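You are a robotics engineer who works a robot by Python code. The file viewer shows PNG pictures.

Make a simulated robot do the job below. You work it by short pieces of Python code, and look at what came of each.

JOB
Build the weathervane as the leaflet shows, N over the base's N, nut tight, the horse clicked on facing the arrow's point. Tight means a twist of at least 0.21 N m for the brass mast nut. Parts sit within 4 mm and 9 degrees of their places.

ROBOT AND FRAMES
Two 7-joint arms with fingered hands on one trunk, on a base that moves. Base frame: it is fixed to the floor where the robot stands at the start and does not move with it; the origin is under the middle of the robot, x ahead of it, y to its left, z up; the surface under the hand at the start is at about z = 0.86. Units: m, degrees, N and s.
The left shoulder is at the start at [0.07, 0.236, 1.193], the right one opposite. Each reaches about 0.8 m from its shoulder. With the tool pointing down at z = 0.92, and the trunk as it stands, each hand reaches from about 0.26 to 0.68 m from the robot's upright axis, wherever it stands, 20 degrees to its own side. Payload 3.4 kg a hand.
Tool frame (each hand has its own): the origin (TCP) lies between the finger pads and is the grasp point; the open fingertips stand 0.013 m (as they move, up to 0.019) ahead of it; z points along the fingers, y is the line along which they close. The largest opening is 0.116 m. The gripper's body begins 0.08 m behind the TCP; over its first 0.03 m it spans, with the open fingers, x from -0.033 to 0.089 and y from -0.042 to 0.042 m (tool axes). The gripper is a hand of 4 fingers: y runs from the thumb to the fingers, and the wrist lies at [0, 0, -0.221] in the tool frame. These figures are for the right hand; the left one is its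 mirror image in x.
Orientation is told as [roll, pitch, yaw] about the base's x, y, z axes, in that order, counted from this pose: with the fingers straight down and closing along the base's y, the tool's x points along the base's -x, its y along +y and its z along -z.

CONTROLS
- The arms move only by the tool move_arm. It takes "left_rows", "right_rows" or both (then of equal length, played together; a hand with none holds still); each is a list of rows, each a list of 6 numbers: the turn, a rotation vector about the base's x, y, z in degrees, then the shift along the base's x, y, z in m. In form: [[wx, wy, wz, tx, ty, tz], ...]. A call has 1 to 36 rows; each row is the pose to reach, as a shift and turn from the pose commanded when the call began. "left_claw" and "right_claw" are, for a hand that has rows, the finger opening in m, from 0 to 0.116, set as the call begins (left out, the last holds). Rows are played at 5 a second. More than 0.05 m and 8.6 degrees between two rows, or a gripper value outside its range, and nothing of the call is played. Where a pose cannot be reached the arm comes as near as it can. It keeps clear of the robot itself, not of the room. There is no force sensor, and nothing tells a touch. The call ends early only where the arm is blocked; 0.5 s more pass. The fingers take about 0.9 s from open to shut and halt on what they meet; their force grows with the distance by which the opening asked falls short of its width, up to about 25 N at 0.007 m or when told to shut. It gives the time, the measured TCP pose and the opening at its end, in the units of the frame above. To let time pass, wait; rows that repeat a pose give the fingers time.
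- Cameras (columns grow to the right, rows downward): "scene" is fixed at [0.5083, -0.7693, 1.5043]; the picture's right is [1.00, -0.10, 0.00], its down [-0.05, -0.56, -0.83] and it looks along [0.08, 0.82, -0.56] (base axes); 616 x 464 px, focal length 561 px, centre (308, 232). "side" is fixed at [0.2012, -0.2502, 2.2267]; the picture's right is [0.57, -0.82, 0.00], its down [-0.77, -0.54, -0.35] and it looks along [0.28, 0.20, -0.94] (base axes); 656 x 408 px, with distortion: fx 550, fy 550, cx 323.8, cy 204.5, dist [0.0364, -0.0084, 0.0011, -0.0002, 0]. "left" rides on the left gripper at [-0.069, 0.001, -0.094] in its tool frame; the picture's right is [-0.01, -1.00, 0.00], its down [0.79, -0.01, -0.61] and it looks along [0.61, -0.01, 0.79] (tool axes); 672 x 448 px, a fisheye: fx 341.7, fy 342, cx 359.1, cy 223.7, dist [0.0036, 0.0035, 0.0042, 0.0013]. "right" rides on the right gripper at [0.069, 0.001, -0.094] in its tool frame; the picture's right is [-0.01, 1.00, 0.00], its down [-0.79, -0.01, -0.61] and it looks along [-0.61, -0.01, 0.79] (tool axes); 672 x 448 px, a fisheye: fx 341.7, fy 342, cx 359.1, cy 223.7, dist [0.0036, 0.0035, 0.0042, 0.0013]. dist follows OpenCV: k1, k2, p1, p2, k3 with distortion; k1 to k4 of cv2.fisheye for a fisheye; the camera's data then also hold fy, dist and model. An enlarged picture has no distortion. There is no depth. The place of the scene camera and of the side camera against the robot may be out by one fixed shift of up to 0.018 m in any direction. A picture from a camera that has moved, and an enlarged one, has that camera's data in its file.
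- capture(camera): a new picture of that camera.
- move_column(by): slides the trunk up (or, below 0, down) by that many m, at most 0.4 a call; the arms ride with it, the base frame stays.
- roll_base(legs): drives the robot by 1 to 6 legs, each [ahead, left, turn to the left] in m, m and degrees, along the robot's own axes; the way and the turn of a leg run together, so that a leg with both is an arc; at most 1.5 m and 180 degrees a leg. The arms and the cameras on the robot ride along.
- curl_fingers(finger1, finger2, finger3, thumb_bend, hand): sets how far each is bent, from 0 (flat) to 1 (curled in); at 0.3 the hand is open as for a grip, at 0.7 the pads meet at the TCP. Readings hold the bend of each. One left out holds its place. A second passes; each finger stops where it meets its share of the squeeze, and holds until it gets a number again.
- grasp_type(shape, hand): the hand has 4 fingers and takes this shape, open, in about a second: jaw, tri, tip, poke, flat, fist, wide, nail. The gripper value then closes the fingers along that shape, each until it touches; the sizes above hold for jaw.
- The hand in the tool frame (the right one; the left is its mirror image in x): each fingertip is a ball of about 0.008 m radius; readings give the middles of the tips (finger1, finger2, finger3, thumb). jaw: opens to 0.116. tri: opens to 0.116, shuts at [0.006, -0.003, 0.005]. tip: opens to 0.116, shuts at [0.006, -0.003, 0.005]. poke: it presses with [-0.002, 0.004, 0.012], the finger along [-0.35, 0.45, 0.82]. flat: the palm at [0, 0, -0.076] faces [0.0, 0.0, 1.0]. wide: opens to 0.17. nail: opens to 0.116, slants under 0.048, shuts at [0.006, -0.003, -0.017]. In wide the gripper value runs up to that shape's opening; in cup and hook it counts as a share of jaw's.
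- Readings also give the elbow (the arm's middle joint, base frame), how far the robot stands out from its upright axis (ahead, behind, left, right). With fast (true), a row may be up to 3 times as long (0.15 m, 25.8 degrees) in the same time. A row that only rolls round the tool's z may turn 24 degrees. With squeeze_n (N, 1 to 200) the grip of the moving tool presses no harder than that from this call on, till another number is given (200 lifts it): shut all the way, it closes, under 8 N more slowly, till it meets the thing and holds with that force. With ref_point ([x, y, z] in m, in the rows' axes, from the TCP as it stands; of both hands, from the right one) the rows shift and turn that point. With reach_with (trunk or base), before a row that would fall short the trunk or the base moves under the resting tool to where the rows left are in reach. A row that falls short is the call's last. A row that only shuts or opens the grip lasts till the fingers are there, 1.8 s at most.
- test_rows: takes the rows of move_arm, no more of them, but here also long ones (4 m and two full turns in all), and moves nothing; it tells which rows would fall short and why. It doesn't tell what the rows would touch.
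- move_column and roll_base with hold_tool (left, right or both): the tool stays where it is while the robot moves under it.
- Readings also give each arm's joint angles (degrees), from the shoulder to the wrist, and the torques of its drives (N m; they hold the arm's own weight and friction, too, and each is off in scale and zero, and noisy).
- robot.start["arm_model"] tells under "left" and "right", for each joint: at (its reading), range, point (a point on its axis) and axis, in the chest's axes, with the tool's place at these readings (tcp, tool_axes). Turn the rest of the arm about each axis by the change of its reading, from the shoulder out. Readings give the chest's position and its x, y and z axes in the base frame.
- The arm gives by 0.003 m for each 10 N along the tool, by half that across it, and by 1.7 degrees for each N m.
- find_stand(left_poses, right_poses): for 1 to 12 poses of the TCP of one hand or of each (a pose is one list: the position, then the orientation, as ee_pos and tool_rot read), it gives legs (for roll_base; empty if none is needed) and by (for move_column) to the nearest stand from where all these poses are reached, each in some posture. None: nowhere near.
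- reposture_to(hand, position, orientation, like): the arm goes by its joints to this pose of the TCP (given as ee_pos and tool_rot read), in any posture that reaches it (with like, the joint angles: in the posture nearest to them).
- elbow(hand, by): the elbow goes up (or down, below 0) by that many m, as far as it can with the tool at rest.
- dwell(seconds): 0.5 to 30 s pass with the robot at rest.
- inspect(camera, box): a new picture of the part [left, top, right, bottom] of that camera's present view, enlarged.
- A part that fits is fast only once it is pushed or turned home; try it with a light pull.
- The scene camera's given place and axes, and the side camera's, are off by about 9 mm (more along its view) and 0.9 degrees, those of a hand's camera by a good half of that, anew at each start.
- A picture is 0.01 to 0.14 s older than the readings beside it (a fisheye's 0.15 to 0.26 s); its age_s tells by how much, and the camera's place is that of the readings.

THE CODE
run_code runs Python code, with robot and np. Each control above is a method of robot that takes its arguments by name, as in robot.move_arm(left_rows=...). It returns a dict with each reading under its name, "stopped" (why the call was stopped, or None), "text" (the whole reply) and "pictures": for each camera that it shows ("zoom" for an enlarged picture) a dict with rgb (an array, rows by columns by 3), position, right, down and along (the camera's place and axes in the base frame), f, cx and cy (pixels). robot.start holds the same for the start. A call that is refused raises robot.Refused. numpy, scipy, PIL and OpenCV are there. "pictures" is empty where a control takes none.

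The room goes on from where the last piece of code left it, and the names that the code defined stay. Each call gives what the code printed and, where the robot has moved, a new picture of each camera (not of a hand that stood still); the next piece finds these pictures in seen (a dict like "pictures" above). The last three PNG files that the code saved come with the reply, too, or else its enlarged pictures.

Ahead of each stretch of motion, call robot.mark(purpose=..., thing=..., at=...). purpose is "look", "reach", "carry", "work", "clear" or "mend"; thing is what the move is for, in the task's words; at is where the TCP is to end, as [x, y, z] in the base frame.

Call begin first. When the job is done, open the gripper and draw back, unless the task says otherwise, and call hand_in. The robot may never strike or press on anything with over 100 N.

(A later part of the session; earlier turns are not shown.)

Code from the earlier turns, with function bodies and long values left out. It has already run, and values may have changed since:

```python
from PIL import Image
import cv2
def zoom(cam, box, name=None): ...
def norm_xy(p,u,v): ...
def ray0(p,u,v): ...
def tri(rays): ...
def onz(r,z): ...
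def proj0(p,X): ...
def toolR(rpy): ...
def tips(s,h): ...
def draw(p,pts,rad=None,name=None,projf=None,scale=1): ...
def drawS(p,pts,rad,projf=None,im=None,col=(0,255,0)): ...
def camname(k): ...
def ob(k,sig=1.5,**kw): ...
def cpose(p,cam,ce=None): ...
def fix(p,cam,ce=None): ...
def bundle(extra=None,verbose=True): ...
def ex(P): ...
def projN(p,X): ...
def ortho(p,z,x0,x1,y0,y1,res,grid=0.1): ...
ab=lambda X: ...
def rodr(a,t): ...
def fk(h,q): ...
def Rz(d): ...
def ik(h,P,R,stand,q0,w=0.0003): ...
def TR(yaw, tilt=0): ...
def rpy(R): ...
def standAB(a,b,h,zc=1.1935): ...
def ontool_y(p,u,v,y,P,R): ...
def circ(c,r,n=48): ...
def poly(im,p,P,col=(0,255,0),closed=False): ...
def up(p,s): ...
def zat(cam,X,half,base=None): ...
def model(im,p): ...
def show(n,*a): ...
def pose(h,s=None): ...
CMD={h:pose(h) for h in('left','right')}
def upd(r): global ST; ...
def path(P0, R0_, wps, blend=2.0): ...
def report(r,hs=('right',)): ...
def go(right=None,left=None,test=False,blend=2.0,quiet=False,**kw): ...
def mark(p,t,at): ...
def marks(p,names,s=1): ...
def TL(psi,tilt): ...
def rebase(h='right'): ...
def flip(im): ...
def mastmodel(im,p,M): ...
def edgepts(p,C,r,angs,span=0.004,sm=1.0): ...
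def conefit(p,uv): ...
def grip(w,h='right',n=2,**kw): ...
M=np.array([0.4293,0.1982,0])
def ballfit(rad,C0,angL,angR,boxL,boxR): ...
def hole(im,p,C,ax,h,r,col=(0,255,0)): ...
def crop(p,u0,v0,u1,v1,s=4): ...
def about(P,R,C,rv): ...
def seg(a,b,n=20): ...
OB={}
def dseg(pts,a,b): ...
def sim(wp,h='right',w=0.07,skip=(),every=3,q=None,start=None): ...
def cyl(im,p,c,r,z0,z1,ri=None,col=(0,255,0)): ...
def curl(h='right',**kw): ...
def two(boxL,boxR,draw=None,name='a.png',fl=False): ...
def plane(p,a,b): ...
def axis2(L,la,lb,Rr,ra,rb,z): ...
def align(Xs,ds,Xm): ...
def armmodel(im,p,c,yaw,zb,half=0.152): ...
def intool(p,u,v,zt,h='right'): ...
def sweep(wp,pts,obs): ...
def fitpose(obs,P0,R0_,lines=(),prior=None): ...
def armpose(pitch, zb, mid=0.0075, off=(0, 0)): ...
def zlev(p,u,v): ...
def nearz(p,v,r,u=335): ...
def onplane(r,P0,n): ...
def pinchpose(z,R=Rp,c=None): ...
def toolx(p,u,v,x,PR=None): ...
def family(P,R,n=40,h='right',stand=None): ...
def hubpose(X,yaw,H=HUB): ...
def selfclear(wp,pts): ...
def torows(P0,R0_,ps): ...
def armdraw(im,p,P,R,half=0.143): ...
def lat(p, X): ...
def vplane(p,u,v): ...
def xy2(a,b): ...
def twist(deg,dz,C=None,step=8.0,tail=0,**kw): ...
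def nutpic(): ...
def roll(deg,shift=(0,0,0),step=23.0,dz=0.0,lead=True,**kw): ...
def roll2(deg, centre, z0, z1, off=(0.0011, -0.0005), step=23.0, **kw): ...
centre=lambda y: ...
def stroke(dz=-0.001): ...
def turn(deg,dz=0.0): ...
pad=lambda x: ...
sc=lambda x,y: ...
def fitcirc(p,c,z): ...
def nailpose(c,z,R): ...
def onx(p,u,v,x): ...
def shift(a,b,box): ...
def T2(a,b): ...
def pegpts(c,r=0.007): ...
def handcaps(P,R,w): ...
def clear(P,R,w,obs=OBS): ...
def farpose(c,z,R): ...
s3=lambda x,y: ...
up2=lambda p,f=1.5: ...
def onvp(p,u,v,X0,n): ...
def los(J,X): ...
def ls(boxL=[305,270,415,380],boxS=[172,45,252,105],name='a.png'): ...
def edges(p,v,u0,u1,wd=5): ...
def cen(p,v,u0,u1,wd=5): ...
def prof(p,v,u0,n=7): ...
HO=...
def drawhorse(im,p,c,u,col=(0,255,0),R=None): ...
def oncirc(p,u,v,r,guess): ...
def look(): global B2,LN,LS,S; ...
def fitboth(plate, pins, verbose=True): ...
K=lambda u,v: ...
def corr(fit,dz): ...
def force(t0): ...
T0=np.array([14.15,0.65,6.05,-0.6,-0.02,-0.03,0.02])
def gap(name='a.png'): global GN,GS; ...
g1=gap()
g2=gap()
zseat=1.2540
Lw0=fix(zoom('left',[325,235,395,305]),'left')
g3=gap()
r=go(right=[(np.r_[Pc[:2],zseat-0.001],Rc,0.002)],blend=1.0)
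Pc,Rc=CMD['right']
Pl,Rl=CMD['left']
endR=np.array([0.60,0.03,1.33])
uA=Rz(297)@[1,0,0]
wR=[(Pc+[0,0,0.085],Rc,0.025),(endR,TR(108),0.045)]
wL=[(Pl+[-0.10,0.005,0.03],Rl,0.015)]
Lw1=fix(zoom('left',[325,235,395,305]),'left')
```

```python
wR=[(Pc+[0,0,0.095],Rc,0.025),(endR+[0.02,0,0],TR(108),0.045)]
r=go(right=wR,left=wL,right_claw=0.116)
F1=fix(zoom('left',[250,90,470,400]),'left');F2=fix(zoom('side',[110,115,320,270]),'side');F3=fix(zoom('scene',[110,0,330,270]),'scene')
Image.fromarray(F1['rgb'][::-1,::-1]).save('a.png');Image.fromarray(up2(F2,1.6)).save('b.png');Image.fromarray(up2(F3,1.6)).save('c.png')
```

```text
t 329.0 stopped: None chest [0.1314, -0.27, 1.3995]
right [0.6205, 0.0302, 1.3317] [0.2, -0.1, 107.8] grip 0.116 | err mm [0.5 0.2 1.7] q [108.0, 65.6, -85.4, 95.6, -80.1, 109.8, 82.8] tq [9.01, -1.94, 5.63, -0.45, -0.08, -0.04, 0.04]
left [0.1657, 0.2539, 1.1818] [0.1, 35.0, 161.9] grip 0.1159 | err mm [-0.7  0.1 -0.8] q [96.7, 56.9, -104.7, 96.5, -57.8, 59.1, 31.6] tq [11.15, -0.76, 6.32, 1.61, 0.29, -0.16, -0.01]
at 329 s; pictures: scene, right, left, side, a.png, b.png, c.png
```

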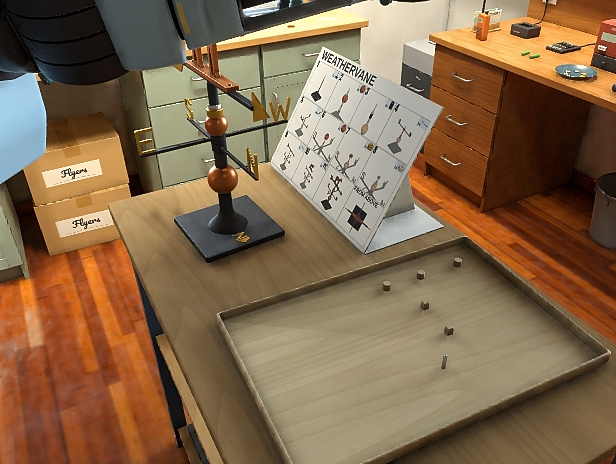

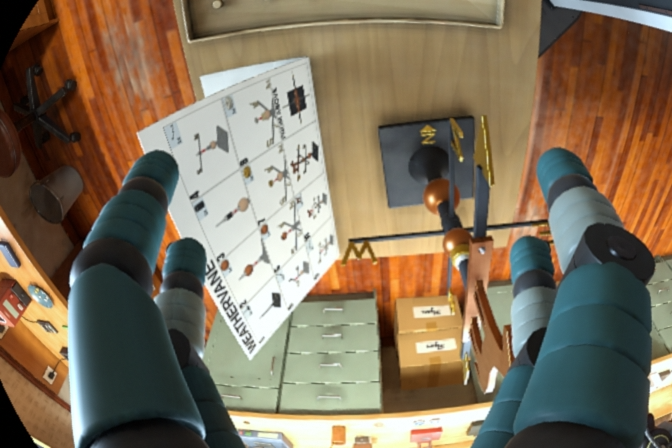

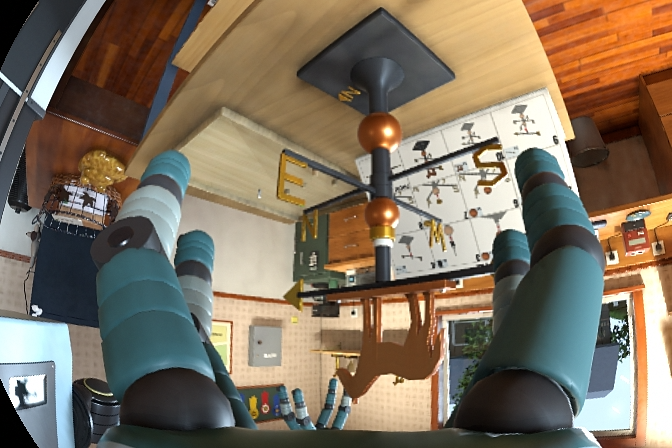

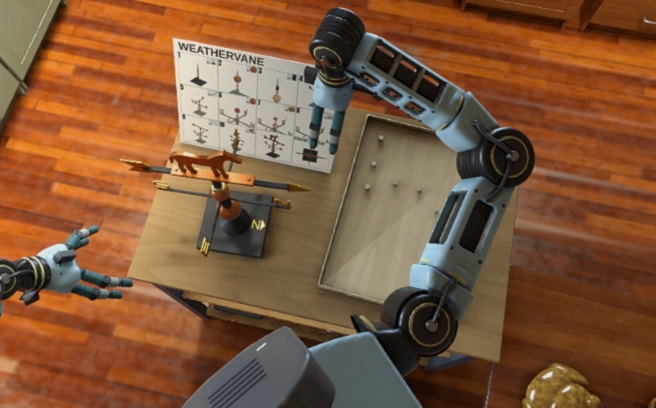

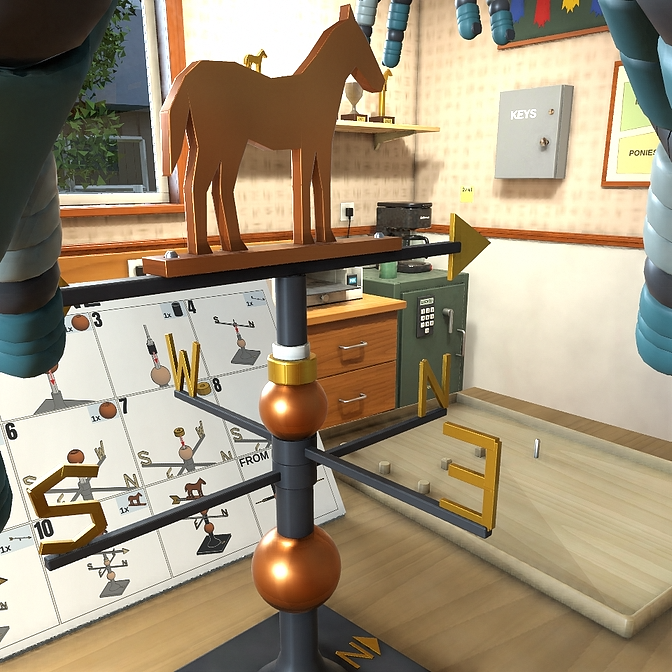

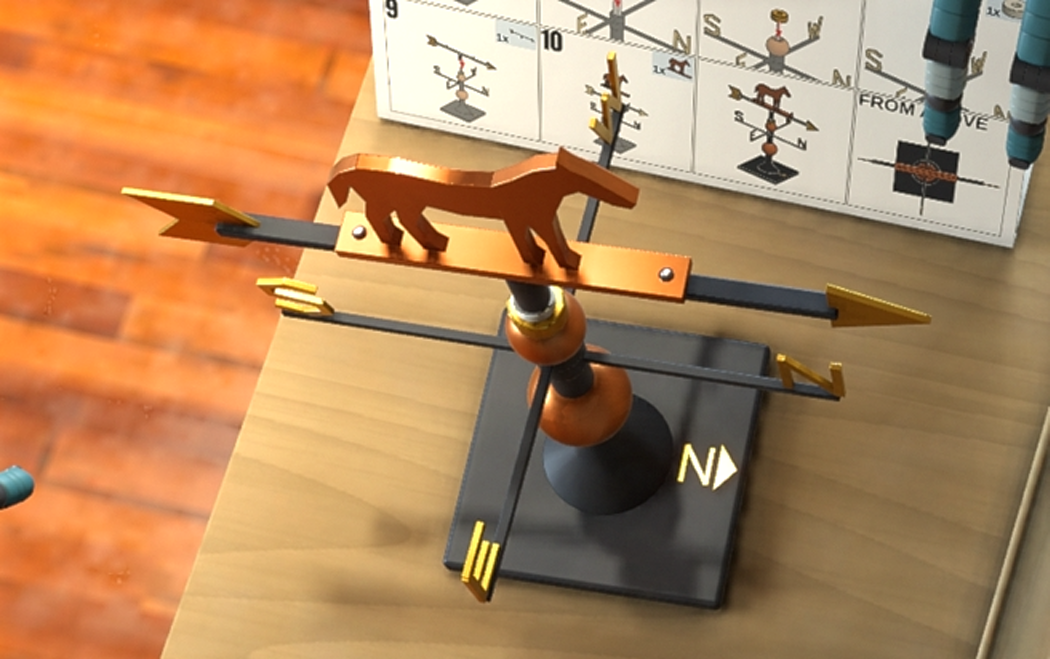

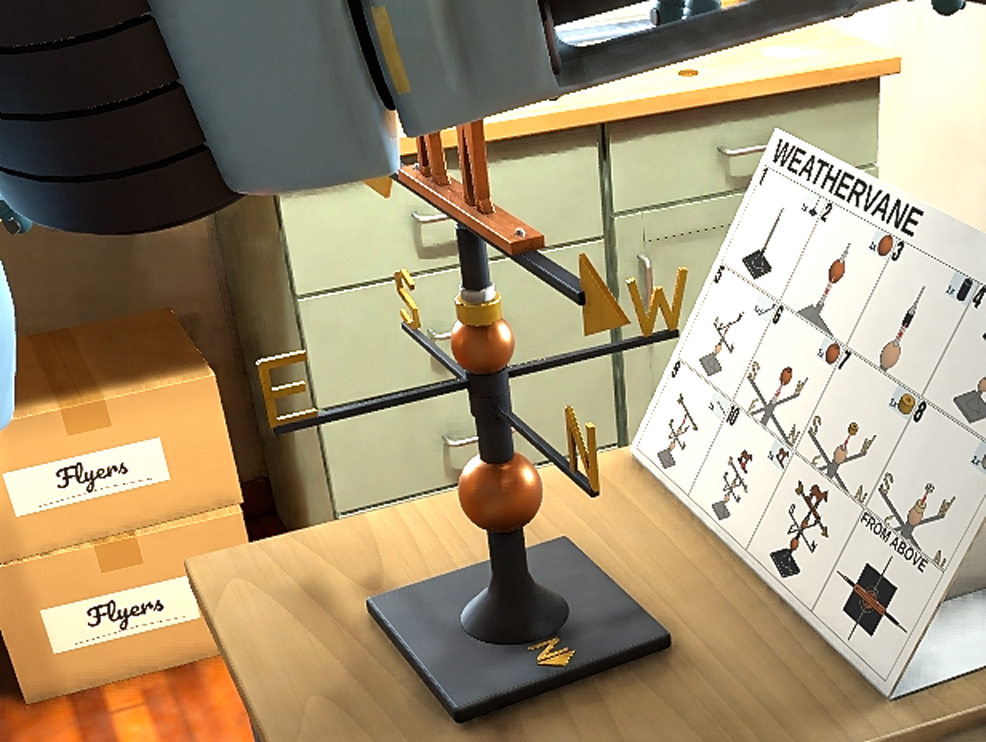

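Request:
hand_in()

```text
Handed in.
```

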